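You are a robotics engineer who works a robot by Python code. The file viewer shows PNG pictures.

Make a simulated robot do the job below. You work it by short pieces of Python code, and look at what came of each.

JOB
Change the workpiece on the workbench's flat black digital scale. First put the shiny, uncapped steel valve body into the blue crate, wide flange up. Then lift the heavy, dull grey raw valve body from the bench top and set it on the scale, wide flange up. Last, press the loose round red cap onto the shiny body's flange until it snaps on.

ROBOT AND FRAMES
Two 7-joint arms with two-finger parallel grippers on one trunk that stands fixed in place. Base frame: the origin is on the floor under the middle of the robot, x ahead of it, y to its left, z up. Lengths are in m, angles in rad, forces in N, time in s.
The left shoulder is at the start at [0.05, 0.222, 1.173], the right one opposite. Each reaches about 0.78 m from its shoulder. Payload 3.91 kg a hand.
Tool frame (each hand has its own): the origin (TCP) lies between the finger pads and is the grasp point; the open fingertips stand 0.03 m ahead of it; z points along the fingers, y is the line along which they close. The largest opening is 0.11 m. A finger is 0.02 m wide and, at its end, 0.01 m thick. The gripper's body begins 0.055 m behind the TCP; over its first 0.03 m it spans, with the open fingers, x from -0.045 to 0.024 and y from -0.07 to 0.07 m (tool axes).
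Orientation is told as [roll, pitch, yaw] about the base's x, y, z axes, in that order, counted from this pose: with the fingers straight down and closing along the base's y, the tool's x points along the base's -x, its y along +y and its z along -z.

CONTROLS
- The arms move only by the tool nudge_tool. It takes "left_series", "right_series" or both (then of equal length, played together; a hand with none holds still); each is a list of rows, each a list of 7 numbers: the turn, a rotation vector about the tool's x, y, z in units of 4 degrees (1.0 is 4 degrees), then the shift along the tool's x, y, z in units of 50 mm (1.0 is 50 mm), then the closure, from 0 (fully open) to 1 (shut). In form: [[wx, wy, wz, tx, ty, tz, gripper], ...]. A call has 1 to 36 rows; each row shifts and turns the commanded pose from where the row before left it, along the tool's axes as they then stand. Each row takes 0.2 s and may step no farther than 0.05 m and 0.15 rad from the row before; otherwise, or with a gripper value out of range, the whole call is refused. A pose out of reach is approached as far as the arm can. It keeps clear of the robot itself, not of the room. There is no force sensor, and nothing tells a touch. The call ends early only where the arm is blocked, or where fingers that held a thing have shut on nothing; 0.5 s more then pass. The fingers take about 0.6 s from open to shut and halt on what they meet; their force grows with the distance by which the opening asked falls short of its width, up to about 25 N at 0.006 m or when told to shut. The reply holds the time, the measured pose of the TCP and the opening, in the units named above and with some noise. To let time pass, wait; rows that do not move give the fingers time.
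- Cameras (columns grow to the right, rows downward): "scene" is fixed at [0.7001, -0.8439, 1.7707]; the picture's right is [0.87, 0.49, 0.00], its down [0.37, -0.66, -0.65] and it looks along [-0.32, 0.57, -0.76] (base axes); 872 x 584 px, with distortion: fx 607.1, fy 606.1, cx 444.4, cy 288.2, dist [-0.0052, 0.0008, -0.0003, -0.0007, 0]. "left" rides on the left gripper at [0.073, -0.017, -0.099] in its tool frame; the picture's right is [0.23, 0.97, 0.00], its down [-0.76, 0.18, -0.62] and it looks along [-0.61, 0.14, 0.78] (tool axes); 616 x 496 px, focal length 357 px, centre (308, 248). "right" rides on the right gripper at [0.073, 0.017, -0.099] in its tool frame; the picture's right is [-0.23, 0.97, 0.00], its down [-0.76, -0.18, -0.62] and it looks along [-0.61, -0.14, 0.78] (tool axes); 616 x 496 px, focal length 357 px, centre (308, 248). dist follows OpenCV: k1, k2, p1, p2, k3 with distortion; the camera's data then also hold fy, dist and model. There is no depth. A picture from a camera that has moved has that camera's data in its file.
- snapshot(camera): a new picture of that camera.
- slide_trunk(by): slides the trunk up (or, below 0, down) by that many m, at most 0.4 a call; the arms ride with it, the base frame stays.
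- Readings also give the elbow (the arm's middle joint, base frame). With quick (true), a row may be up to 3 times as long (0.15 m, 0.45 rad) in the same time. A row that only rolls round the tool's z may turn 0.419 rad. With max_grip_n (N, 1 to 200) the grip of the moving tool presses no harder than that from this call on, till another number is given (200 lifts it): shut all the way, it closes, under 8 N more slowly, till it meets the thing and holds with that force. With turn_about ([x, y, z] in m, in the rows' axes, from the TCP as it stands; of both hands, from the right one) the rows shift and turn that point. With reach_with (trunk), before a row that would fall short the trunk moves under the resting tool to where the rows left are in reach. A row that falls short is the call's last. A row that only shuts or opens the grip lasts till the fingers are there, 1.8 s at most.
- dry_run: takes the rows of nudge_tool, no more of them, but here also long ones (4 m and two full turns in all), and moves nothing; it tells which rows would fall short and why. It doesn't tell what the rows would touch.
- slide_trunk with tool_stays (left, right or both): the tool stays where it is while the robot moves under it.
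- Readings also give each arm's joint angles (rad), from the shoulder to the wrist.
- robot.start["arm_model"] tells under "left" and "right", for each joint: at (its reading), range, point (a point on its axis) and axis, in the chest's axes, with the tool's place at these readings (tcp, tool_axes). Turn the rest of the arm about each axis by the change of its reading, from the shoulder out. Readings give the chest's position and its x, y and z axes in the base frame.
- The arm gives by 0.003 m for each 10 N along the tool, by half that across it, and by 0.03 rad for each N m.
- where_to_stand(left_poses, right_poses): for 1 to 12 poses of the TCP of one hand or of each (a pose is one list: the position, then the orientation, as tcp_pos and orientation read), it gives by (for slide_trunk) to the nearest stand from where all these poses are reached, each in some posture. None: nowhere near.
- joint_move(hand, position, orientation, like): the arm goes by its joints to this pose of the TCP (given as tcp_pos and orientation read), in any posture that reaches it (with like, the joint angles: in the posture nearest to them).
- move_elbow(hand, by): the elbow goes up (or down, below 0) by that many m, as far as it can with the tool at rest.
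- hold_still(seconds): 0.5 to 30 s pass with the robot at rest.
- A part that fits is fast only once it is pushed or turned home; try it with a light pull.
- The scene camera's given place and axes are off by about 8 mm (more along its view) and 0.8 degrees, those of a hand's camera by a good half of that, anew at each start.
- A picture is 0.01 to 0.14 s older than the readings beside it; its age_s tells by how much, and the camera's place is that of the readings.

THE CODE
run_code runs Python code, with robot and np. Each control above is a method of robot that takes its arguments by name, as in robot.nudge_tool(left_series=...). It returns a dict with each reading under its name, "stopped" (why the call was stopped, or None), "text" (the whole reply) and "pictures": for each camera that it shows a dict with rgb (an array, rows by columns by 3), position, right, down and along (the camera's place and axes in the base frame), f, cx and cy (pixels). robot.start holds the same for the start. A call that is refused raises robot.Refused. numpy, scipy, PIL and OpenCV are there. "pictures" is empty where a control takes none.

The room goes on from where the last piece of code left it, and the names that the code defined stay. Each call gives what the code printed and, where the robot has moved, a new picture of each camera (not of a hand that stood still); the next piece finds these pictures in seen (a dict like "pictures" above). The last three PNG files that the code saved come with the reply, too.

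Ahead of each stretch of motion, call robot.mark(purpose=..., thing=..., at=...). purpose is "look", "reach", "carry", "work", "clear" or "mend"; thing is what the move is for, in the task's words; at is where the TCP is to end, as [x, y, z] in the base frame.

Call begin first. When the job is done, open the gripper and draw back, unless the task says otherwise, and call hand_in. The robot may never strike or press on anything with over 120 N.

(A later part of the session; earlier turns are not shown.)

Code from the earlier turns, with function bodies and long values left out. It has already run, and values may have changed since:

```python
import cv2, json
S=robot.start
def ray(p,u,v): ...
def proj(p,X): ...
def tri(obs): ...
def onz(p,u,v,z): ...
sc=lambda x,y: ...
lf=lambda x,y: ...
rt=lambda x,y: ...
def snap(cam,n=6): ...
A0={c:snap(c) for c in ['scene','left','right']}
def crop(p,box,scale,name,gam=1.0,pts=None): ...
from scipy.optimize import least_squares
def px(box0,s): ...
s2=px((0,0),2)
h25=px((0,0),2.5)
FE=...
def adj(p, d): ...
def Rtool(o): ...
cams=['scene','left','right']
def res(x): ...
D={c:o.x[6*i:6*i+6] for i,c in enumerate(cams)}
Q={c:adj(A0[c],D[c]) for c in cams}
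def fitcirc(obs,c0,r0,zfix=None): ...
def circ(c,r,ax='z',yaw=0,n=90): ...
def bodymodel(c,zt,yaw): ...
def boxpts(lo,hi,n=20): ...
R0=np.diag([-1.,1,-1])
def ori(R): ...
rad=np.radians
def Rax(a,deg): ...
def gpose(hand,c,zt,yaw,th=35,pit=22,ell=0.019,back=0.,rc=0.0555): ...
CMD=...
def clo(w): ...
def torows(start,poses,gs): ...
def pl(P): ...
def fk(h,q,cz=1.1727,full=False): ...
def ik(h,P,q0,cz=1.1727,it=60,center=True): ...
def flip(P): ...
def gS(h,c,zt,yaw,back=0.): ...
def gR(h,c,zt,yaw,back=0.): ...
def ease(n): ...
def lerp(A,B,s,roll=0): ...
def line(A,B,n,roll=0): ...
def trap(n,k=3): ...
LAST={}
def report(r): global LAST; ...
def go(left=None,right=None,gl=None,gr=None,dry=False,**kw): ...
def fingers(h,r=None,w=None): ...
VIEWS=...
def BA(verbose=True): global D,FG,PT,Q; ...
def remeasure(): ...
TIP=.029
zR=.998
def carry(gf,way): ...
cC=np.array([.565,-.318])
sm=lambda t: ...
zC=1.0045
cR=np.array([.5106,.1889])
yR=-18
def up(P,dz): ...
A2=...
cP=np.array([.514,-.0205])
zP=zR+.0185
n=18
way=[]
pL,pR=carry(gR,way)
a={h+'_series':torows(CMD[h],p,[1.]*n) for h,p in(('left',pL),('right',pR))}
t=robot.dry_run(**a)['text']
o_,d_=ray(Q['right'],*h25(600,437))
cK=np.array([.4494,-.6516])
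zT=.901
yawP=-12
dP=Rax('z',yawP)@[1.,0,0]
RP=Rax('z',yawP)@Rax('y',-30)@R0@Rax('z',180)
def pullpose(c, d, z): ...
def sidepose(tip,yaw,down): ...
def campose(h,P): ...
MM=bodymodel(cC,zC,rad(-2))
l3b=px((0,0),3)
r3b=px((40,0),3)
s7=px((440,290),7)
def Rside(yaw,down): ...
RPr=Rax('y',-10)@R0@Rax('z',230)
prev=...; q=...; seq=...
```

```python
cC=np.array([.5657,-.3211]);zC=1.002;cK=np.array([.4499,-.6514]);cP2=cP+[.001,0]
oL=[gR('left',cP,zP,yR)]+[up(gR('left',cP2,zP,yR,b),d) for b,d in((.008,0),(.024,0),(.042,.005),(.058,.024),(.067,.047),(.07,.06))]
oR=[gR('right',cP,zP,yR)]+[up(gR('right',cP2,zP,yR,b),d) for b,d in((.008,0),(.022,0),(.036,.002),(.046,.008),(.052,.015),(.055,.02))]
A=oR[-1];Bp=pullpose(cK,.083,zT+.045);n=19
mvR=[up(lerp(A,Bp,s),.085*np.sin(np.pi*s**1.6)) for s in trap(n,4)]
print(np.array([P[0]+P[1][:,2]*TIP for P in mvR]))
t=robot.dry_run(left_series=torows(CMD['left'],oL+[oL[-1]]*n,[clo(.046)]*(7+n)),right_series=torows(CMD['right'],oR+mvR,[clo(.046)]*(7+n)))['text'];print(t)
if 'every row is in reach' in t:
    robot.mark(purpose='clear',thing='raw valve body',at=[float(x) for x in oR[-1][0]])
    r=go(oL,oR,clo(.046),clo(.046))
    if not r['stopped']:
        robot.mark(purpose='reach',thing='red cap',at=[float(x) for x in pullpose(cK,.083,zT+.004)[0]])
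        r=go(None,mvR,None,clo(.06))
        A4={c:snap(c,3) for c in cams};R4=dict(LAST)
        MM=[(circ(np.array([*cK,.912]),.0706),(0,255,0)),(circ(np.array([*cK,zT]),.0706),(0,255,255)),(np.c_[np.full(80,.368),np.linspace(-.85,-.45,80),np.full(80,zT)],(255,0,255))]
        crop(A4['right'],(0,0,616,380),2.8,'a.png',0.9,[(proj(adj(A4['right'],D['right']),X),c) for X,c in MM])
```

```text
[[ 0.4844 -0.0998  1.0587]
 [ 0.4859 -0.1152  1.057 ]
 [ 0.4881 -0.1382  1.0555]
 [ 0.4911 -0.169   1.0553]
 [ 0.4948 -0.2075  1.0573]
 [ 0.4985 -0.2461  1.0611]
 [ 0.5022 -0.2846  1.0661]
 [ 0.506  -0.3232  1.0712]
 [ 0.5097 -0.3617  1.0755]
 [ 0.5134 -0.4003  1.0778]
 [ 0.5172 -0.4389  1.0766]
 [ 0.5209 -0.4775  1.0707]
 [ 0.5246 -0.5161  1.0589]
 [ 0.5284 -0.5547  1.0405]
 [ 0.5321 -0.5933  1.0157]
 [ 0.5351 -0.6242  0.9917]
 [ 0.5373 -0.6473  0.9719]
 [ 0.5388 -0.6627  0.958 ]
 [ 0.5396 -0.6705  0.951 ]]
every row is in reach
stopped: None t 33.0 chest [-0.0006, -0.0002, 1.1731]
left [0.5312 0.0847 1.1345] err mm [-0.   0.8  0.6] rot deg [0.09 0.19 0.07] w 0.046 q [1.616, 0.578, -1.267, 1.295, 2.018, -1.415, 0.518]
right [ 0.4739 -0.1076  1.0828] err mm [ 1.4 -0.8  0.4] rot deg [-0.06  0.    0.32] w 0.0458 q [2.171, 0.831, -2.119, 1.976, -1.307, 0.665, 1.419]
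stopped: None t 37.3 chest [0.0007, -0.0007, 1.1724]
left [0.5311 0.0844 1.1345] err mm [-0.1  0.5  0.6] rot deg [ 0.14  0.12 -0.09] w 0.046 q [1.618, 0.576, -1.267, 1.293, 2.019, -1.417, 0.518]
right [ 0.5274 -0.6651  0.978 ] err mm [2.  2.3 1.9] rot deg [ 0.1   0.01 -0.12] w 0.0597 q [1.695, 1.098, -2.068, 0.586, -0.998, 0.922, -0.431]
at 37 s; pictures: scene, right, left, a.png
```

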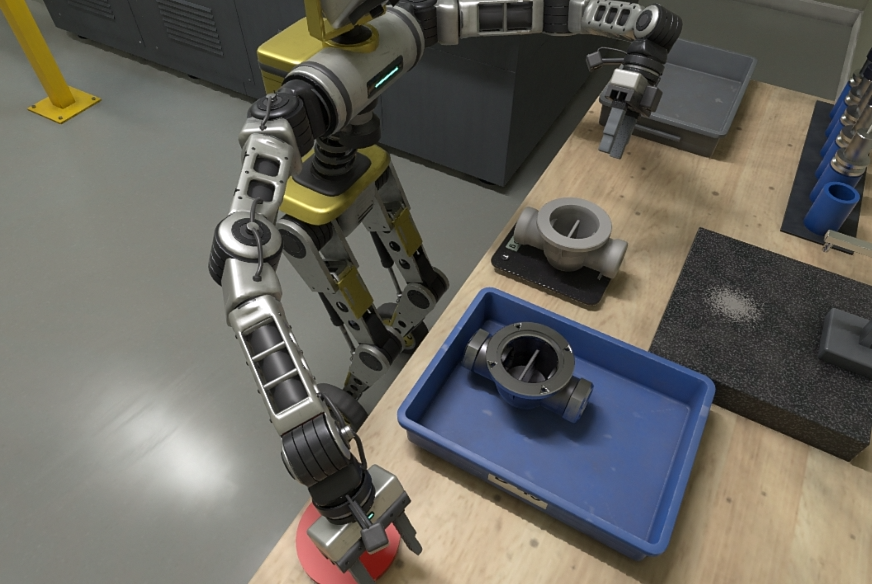

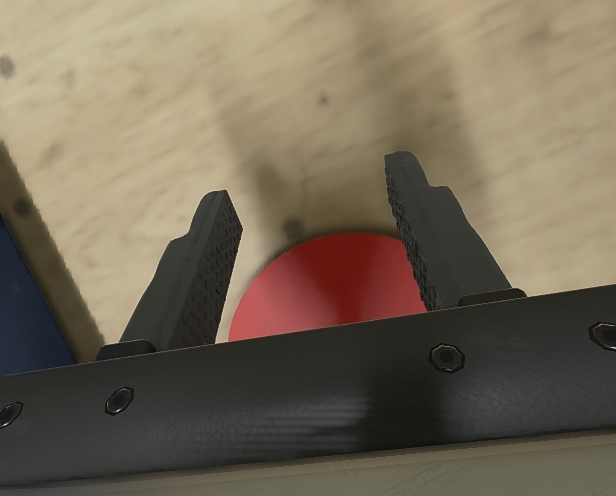

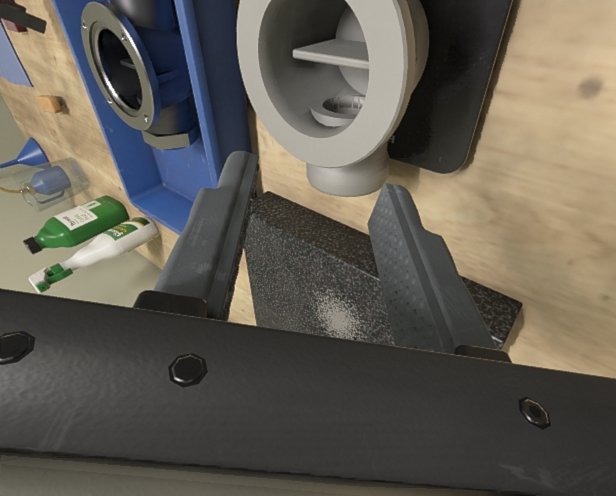

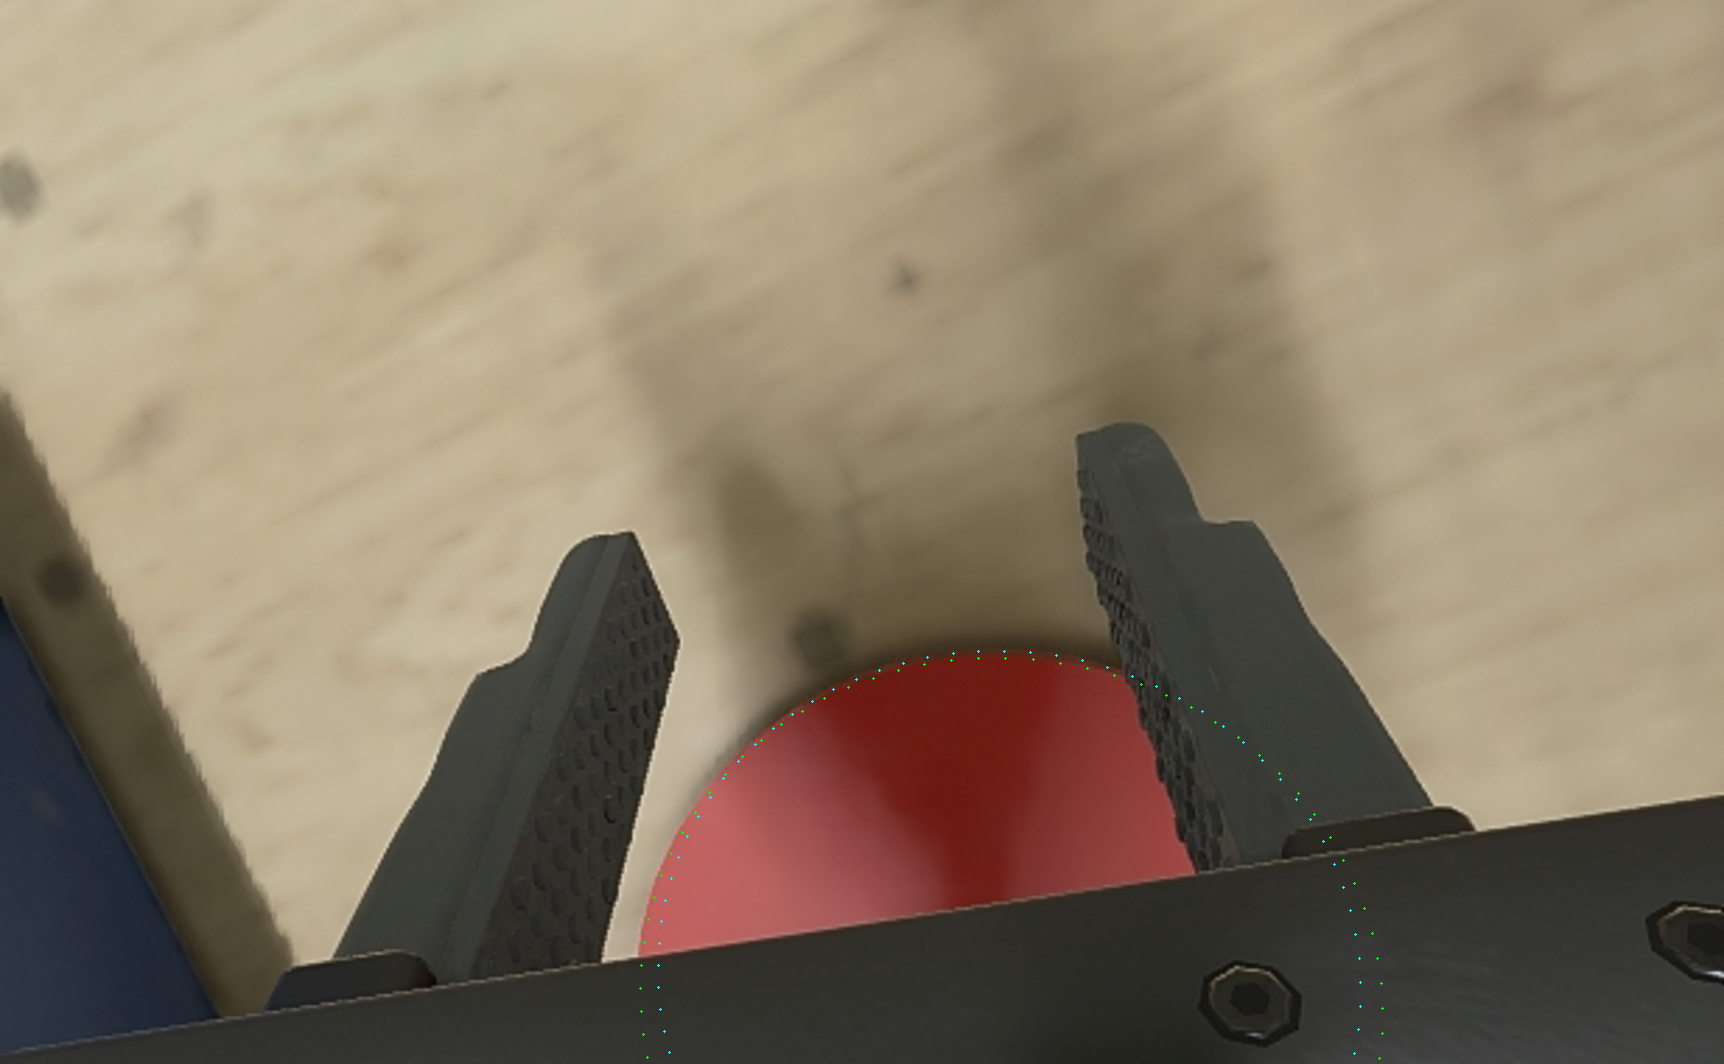

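```python
r28=px((0,0),2.8)
VIEWS['r4']=(A4['right'],'right')
FE['k4']=dict(scene=s2(1067,1085),r4=r28(18,186));FE['k5']=dict(scene=s2(994,997),r4=r28(62,582));FE['k6']=dict(scene=s2(798,1127),r4=r28(820,638))
for k in('k4','k5','k6'):print(tri([(Q['scene'],*FE[k]['scene']),(adj(A4['right'],D['right']),*FE[k]['r4'])]))
print('fk',fk('right',LAST['right_joint angles'],cz=LAST['chest position'][2])[0],CMD['right'][0],LAST['chest axes'])
G=[]
R=Rtool(LAST['right_orientation']);t=np.array(LAST['right_tcp_pos'])
for lo,hi,c in [((-.01,.03,-.055),(.01,.04,.029),(255,0,0)),((-.01,-.04,-.055),(.01,-.03,.029),(255,0,0)),((-.024,-.055,-.11),(.024,.055,-.075),(0,255,0))]:
    G.append((proj(Q['scene'],boxpts(lo,hi)@R.T+t),c))
crop(A4['scene'],(270,410,440,584),7,'a.png',0.7,G)
G=[]
R=Rtool(LAST['left_orientation']);t=np.array(LAST['left_tcp_pos'])
for lo,hi,c in [((-.01,.023,-.055),(.01,.033,.029),(255,0,0)),((-.01,-.033,-.055),(.01,-.023,.029),(255,0,0)),((-.024,-.055,-.11),(.024,.055,-.075),(0,255,0))]:
    G.append((proj(Q['scene'],boxpts(lo,hi)@R.T+t),c))
crop(A4['scene'],(570,20,690,170),8,'b.png',0.7,G)
crop(A0['right'],(25,215,135,305),12,'c.png',0.9,[(proj(Q['right'],X),c) for X,c in MM])
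```

```text
(array([ 0.678 , -0.5342,  0.8999]), [0.0002, 0.0002])
(array([ 0.606 , -0.5027,  0.9008]), [0.0008, 0.0008])
(array([ 0.5305, -0.6484,  0.8998]), [0.0004, 0.0004])
fk [ 0.527  -0.6653  0.9778] [ 0.5254 -0.6674  0.9761] [[1.0, 0.0, 0.0002], [0.0, 1.0, 0.0], [-0.0002, 0.0, 1.0]]
at 37 s; pictures: a.png, b.png, c.png
```

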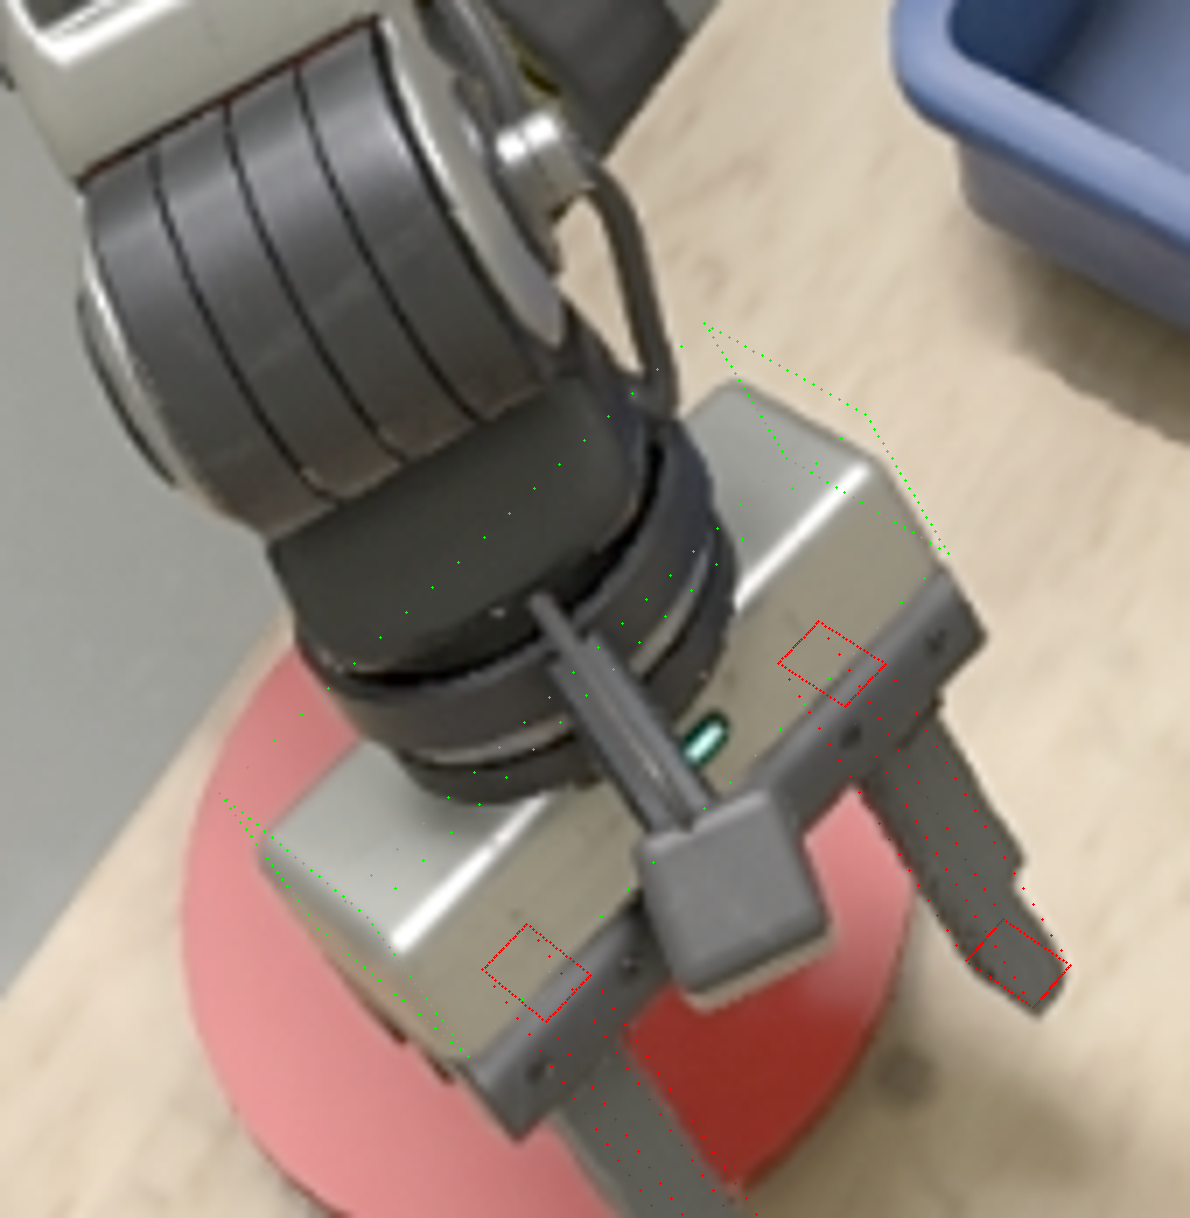

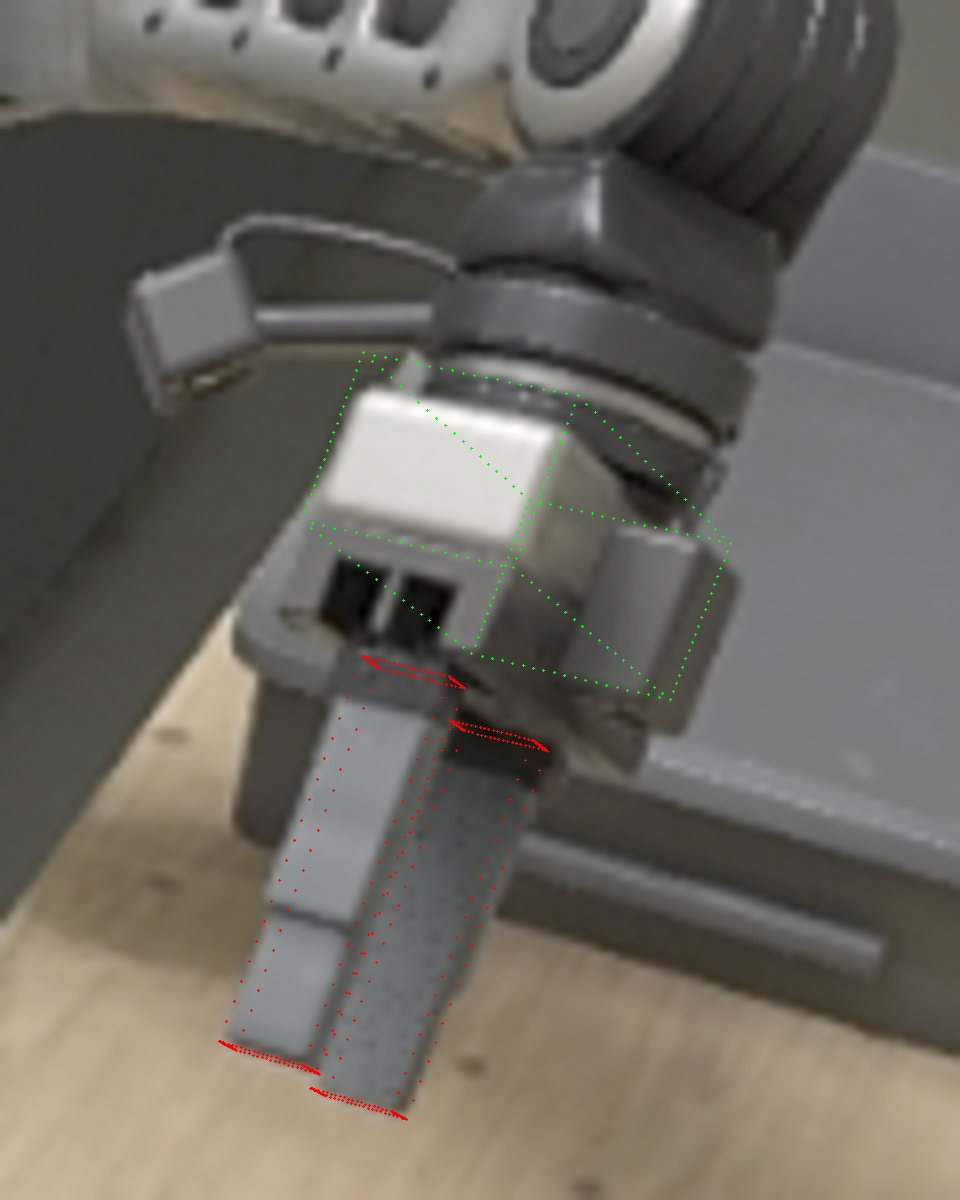

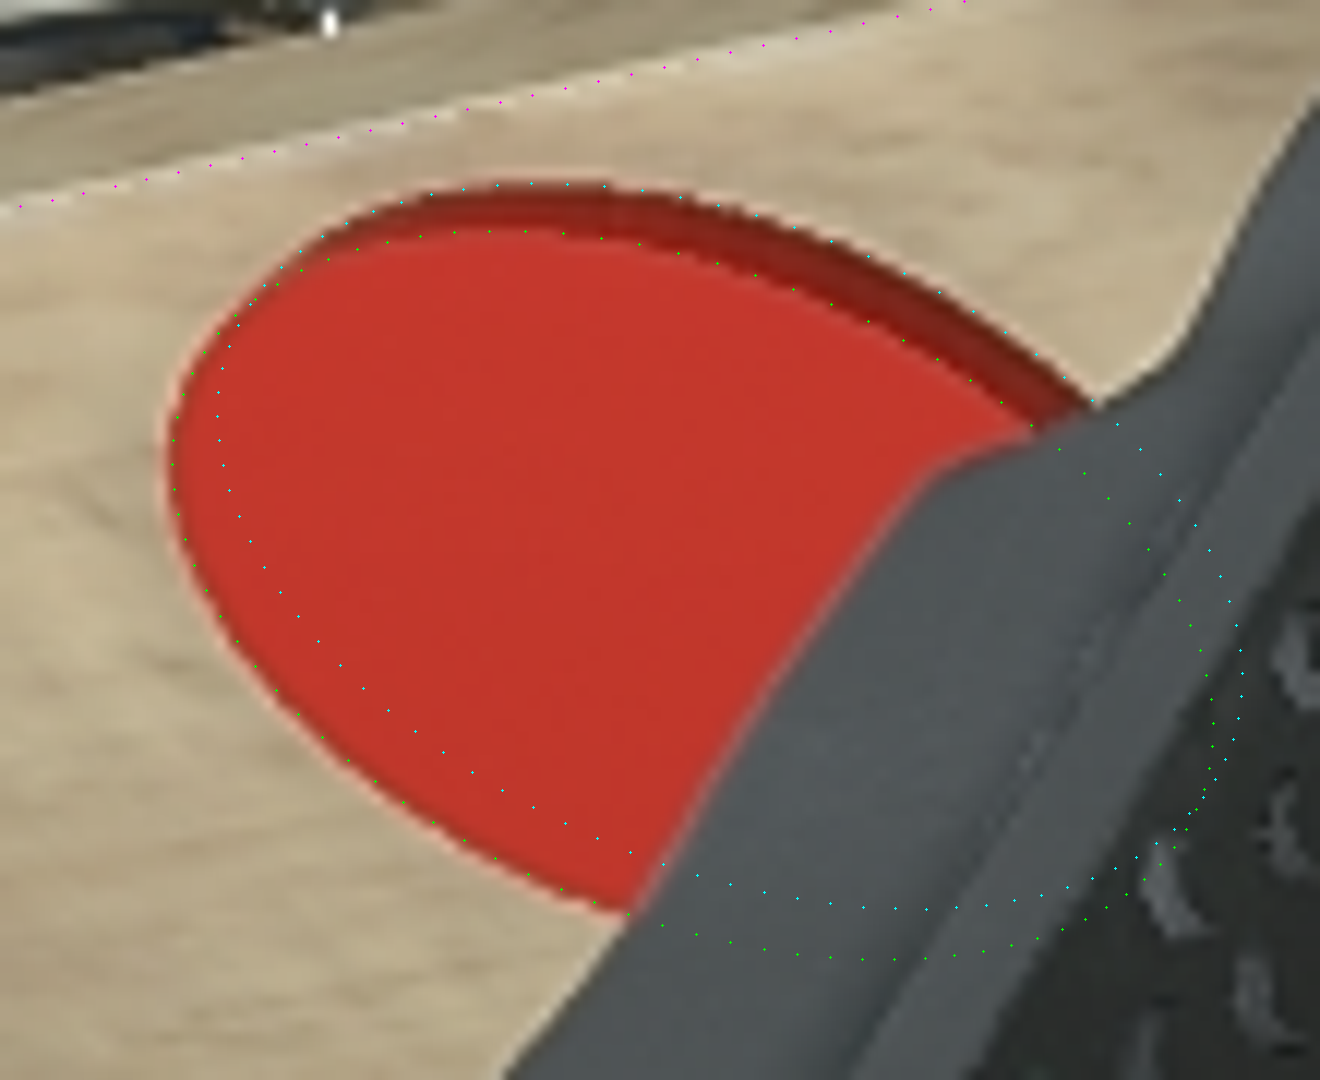

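```python
zT=.900
r=go(None,line(CMD['right'],pullpose(cK,.082,.9025),5))
def meas(h='right'): return np.array(LAST[h+'_tcp_pos']),Rtool(LAST[h+'_orientation'])
p,R=meas();low=p+R@[-.01,0,TIP];print('lowest edge',low)
if .9012<low[2]<.906 and not r['stopped']:
    E=pullpose(cK,.021,.9025)
    robot.mark(purpose='work',thing='red cap',at=[float(x) for x in E[0]])
    r=go(None,line(CMD['right'],E,8))
    p,R=meas();print('lowest edge',p+R@[-.01,0,TIP])
```

```text
stopped: None t 38.6 chest [0.0009, -0.0007, 1.1724]
left [0.5312 0.0844 1.1343] err mm [-0.   0.5  0.4] rot deg [0.09 0.19 0.01] w 0.046 q [1.618, 0.576, -1.267, 1.293, 2.019, -1.417, 0.518]
right [ 0.5268 -0.666   0.9343] err mm [2.4 1.2 1.7] rot deg [ 0.04 -0.03 -0.15] w 0.0597 q [1.548, 1.075, -2.019, 0.539, -0.92, 0.848, -0.49]
lowest edge [ 0.5325 -0.6672  0.9042]
stopped: None t 40.4 chest [0.0008, -0.0007, 1.1724]
left [0.5311 0.0844 1.1344] err mm [-0.1  0.5  0.5] rot deg [ 0.    0.32 -0.12] w 0.046 q [1.618, 0.576, -1.267, 1.293, 2.019, -1.417, 0.518]
right [ 0.4653 -0.6548  0.9341] err mm [ 0.6 -0.2  1.5] rot deg [ 0.04 -0.03 -0.15] w 0.0597 q [1.756, 1.384, -2.108, 1.038, -1.229, 0.771, -0.241]
lowest edge [ 0.471 -0.656  0.904]
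at 40 s; pictures: scene, right
```

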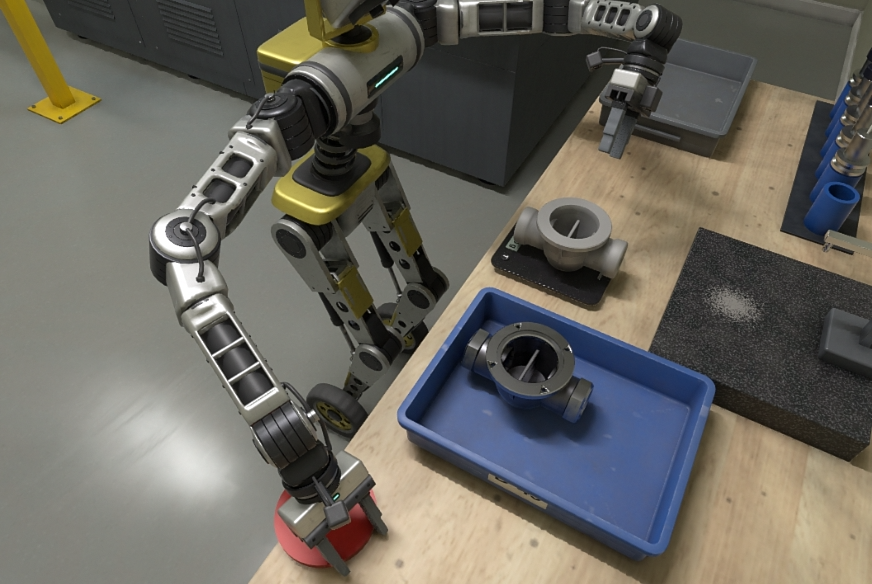

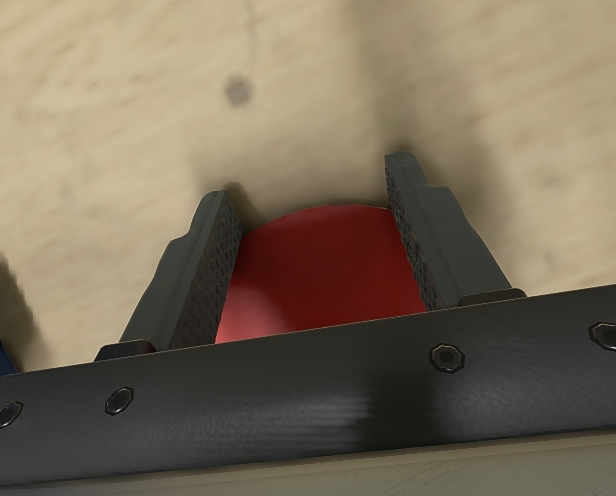

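```python
A5={c:snap(c,3) for c in ('scene','right')}
def redness(p):
    a=p['rgb'].astype(float);return (a[...,0]-a[...,1])/(a.sum(2)+30)
def redge(p,thr=.13):
    m=(redness(p)>thr).astype(np.uint8)
    big=cv2.resize(redness(p).astype(np.float32),None,fx=4,fy=4,interpolation=cv2.INTER_LINEAR)>thr
    cs=cv2.findContours(big.astype(np.uint8),cv2.RETR_EXTERNAL,cv2.CHAIN_APPROX_NONE)[0]
    return (np.vstack([c[:,0] for c in cs if len(c)>60])+.5)/4-.5
def fitcap(p,q,c0,z,r0=.0706,thr=.13):
    E=redge(p,thr)[::3];X=np.array([onz(q,u,v,z)[:2] for u,v in E]);c=np.array(c0,float)
    for tol in(.008,.004,.0025,.002):
        k=np.abs(np.linalg.norm(X-c,axis=1)-r0)<tol
        c=least_squares(lambda c:np.linalg.norm(X[k]-c,axis=1)-r0,c).x
    return c,int(k.sum()),np.median(np.linalg.norm(X[k]-c,axis=1))
print('before',fitcap(A0['scene'],Q['scene'],cK,.912))
print(fitcap(A5['scene'],Q['scene'],[.404,-.642],.912),fitcap(A5['right'],adj(A5['right'],D['right']),[.404,-.642],.912))
cK2=fitcap(A5['scene'],Q['scene'],[.404,-.642],.912)[0]
def handpts(w):
    return np.vstack([boxpts((-.01,w/2,0.005),(.01,w/2+.011,.03),8),boxpts((-.01,-w/2-.011,0.005),(.01,-w/2,.03),8),boxpts((-.011,w/2,-.055),(.011,w/2+.016,.005),8),boxpts((-.011,-w/2-.016,-.055),(.011,-w/2,.005),8),boxpts((-.045,-.055,-.11),(.024,.055,-.055),14),boxpts((.06,0,-.125),(.095,.035,-.09),5),boxpts((-.035,-.035,-.225),(.035,.035,-.11),10)])
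def dbox(X,lo,hi): return np.linalg.norm(np.maximum(0,np.maximum(np.array(lo)-X,X-np.array(hi))),axis=1).min()
def dcyl(X,c,r,z0,z1): return np.hypot(np.maximum(0,np.linalg.norm(X[:,:2]-c,axis=1)-r),np.maximum(0,np.maximum(z0-X[:,2],X[:,2]-z1))).min()
def dcrate(X): return min(dbox(X,(.429,-.506,.9),(.447,-.202,.977)),dbox(X,(.429,-.506,.9),(.83,-.488,.977)),dbox(X,(.429,-.218,.9),(.83,-.202,.977)))
def clear(P,w):
    X=handpts(w)@P[1].T+P[0]
    return np.array([dbox(X,(.366,-2,.86),(1.2,2,.9)),dcyl(X,cK2,.071,.9,.912),dcrate(X),dcyl(X,cC,.067,.992,1.002)])
def bez(pts,s):
    pts=[np.array(p,float) for p in pts]
    while len(pts)>1:pts=[a+(b-a)*s for a,b in zip(pts,pts[1:])]
    return pts[0]
zG=.9055
Pre=sidepose([cK2[0]-.0706-.016,cK2[1],zG],0,0);A=CMD['right'];n=22
ps=[]
for i,s in enumerate(trap(n,4)):
    p=bez([A[0],A[0]+[.012,0,.09],Pre[0]+[-.025,0,.085],Pre[0]],s)
    sr=np.r_[0,trap(n-2,3),1][i]
    ps.append((p,lerp(A,Pre,sr)[1]))
ws=np.linspace(.06,.036,n)
for P,w in zip(ps,ws):print(P[0],clear(P,w))
go(None,ps,None,[clo(w) for w in ws],dry=True)
for yw in (0,15,30):
    e_=Rax('z',yw)@[1.,0,0];tp=np.array([*cC,1.018])-e_*.05
    rest=[sidepose([cK2[0]-.052,cK2[1],zG],0,0),sidepose([cK2[0]-.052,cK2[1],1.04],0,0),sidepose(tp+[0,0,.035],yw,11),sidepose(tp,yw,11),sidepose(tp-e_*.04+[0,0,.007],yw,11)]
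    print(yw,clear(rest[-2],.02),clear(rest[-1],.02),robot.dry_run(right_series=torows(CMD['right'],ps+rest,[.7]*(n+5)))['text'])
```

```text
before (array([ 0.4519, -0.6527]), 313, np.float64(0.07088552580657206))
(array([ 0.4096, -0.6464]), 219, np.float64(0.07095172167757104)) (array([ 0.4067, -0.6427]), 225, np.float64(0.07065905124792916))
[ 0.465  -0.6545  0.9356] [0.0046 0.     0.0828 0.2273]
[ 0.4652 -0.6545  0.9412] [0.0094 0.     0.0827 0.2284]
[ 0.4643 -0.6544  0.949 ] [0.0157 0.0037 0.0826 0.2314]
[ 0.4612 -0.6543  0.9582] [0.0227 0.0107 0.0836 0.2367]
[ 0.4545 -0.6539  0.9678] [0.0297 0.0177 0.0873 0.2405]
[ 0.4451 -0.6535  0.9753] [0.0351 0.0231 0.0931 0.2429]
[ 0.4336 -0.653   0.9808] [0.0388 0.0268 0.1006 0.2451]
[ 0.4203 -0.6524  0.9845] [0.0411 0.0291 0.1069 0.2487]
[ 0.4057 -0.6518  0.9863] [0.0419 0.0299 0.1082 0.2538]
[ 0.3903 -0.6511  0.9863] [0.0414 0.0294 0.1095 0.2603]
[ 0.3745 -0.6505  0.9847] [0.0397 0.0277 0.1128 0.268 ]
[ 0.3589 -0.6498  0.9814] [0.0367 0.0247 0.118  0.2765]
[ 0.3438 -0.6491  0.9766] [0.0335 0.0206 0.1248 0.2855]
[ 0.3298 -0.6485  0.9703] [0.0335 0.0155 0.1326 0.2948]
[ 0.3174 -0.6479  0.9626] [0.0361 0.0095 0.1409 0.3039]
[ 0.3069 -0.6474  0.9536] [0.039  0.0096 0.1492 0.3125]
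[ 0.2988 -0.647   0.9433] [0.0418 0.0139 0.1566 0.3204]
[ 0.2937 -0.6467  0.9318] [0.0441 0.0166 0.1627 0.3272]
[ 0.292  -0.6465  0.9218] [0.0446 0.0175 0.1662 0.3316]
[ 0.2923 -0.6464  0.9138] [0.0439 0.0176 0.1676 0.334 ]
[ 0.2933 -0.6464  0.9083] [0.0427 0.0185 0.1679 0.3351]
[ 0.294  -0.6464  0.9055] [0.042  0.0186 0.1674 0.3352]
right_series 22 max rot 0.10217618189008609 max step 0.015980760243125773
every row is in reach
0 [0.08   0.1857 0.007  0.    ] [0.087  0.1948 0.0271 0.0261] every row is in reach
15 [0.08   0.1492 0.003  0.    ] [0.087  0.1489 0.0271 0.0261] every row is in reach
30 [0.08   0.1229 0.003  0.    ] [0.087  0.1185 0.014  0.0261] every row is in reach
at 40 s; pictures: scene
```

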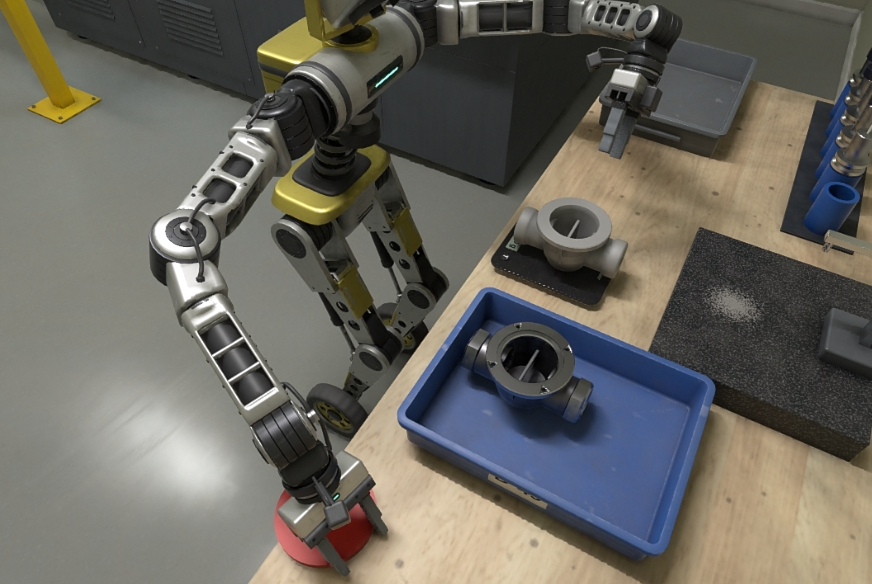

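```python
cK2=np.array([.4072,-.644])
Pre=sidepose([cK2[0]-.0706-.016,cK2[1],zG],0,0);A=CMD['right'];n=20
ps=[]
for i,s in enumerate(trap(n,4)):
    p=bez([A[0],A[0]+[.015,0,.095],Pre[0]+[-.035,0,.10],Pre[0]],s)
    sr=np.r_[0,trap(n-2,3),1][i]
    ps.append((p,lerp(A,Pre,sr)[1]))
ws=np.interp(np.arange(n),[3,10],[.06,.034])
print(np.array([clear(P,w) for P,w in zip(ps,ws)])[3:].min(0))
robot.mark(purpose='reach',thing='red cap',at=[float(x) for x in sidepose([cK2[0]-.053,cK2[1],zG],0,0)[0]])
r=go(None,ps,None,[clo(w) for w in ws])
A6={c:snap(c,3) for c in ('scene','right')}
print(fitcap(A6['scene'],Q['scene'],cK2,.912))
MM=[(circ(np.array([*cK2,.912]),.0706),(0,255,0)),(circ(np.array([*cK2,zT]),.0706),(0,255,255)),(np.c_[np.full(80,.368),np.linspace(-.7,-.45,80),np.full(80,zT)],(255,0,255))]
crop(A6['right'],(140,0,480,340),4,'a.png',0.7,[(proj(adj(A6['right'],D['right']),X),c) for X,c in MM])
```

```text
[0.0265 0.0145 0.0844 0.2376]
stopped: None t 44.7 chest [0.0, -0.0004, 1.173]
left [0.5313 0.0844 1.1343] err mm [0.1 0.5 0.4] rot deg [0.05 0.26 0.  ] w 0.046 q [1.616, 0.576, -1.267, 1.295, 2.018, -1.415, 0.518]
right [ 0.2915 -0.6428  0.9045] err mm [-0.1  1.2 -1. ] rot deg [ 0.17 -0.3  -0.05] w 0.0336 q [2.449, 2.393, -2.407, 1.223, -0.255, 0.862, -0.415]
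(array([ 0.4081, -0.6448]), 279, np.float64(0.07157648315182188))
at 45 s; pictures: scene, right, a.png
```

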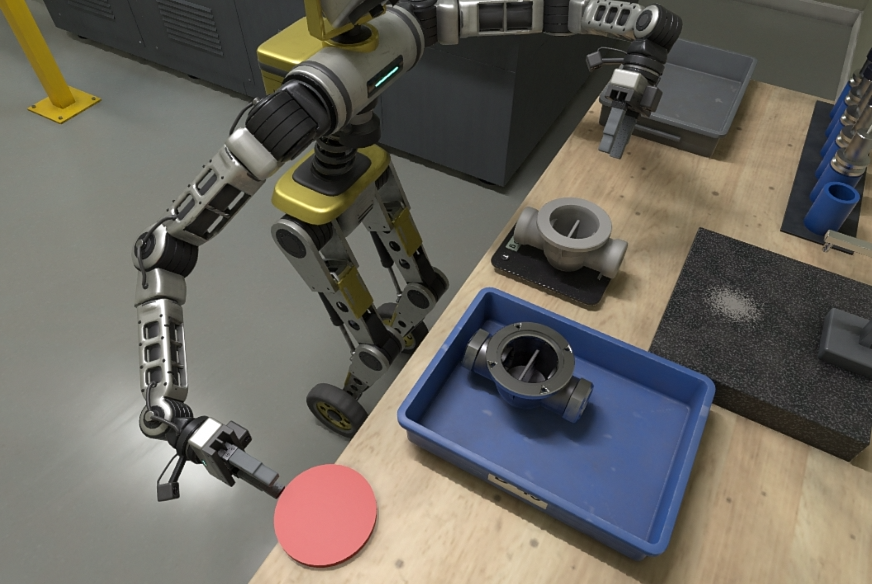

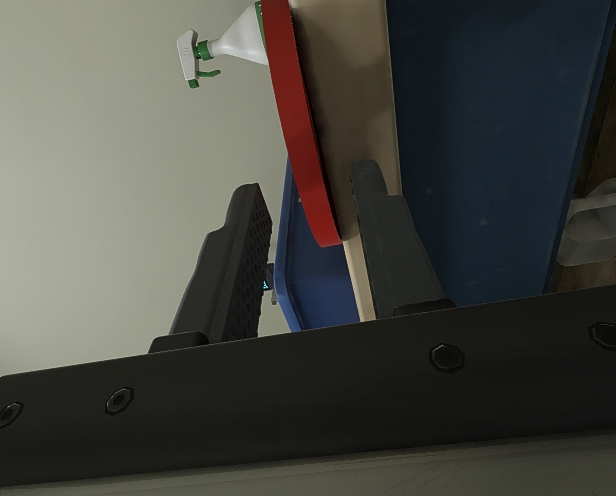

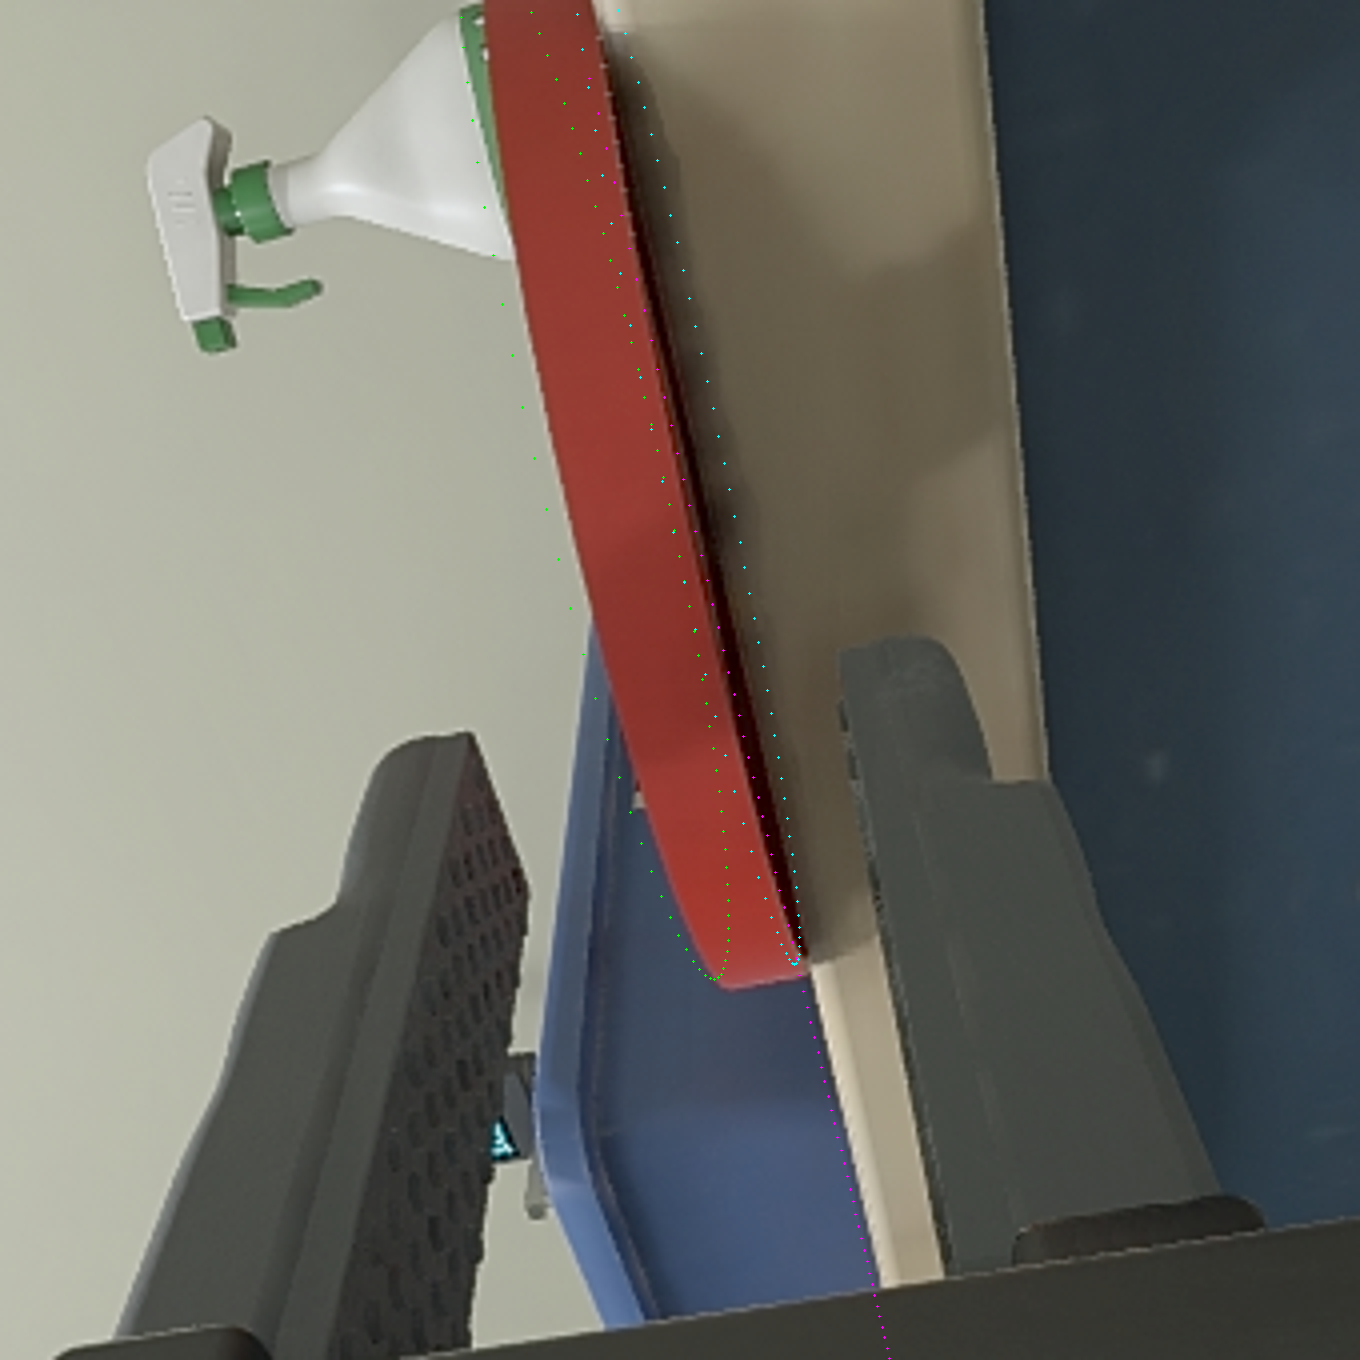

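```python
Gp=sidepose([.3545,-.645,.9065],0,0)
ps=line(CMD['right'],Gp,4)+[Gp]
r=go(None,ps,None,[clo(.034)]*4+[1.])
A7={c:snap(c,2) for c in ('scene','right')};R7=dict(LAST)
crop(A7['right'],(140,0,480,340),3,'a.png',0.7,[(proj(adj(A7['right'],D['right']),X),c) for X,c in MM])
if not r['stopped'] and .007<r['right_grip_width']<.014:
    U=up(Gp,.04)
    robot.mark(purpose='carry',thing='red cap',at=[float(x) for x in U[0]])
    r=go(None,line(Gp,U,5))
```

```text
stopped: None t 46.4 chest [0.0, -0.0004, 1.173]
left [0.5312 0.0844 1.1344] err mm [-0.   0.5  0.5] rot deg [ 0.05  0.26 -0.06] w 0.046 q [1.616, 0.576, -1.267, 1.293, 2.018, -1.415, 0.518]
right [ 0.3255 -0.645   0.9082] err mm [0.  0.  1.7] rot deg [ 0.   -0.13  0.01] w 0.0107 q [2.539, 2.342, -2.478, 1.196, -0.26, 0.808, -0.41]
stopped: None t 47.7 chest [0.0, -0.0004, 1.173]
left [0.5313 0.0844 1.1343] err mm [0.1 0.5 0.4] rot deg [ 0.05  0.26 -0.06] w 0.046 q [1.616, 0.576, -1.267, 1.293, 2.018, -1.415, 0.518]
right [ 0.3271 -0.6431  0.9487] err mm [1.6 1.9 2.2] rot deg [ 0.   -0.13  0.01] w 0.0106 q [2.423, 2.311, -2.386, 1.325, -0.244, 0.73, -0.333]
at 48 s; pictures: scene, right, a.png
```

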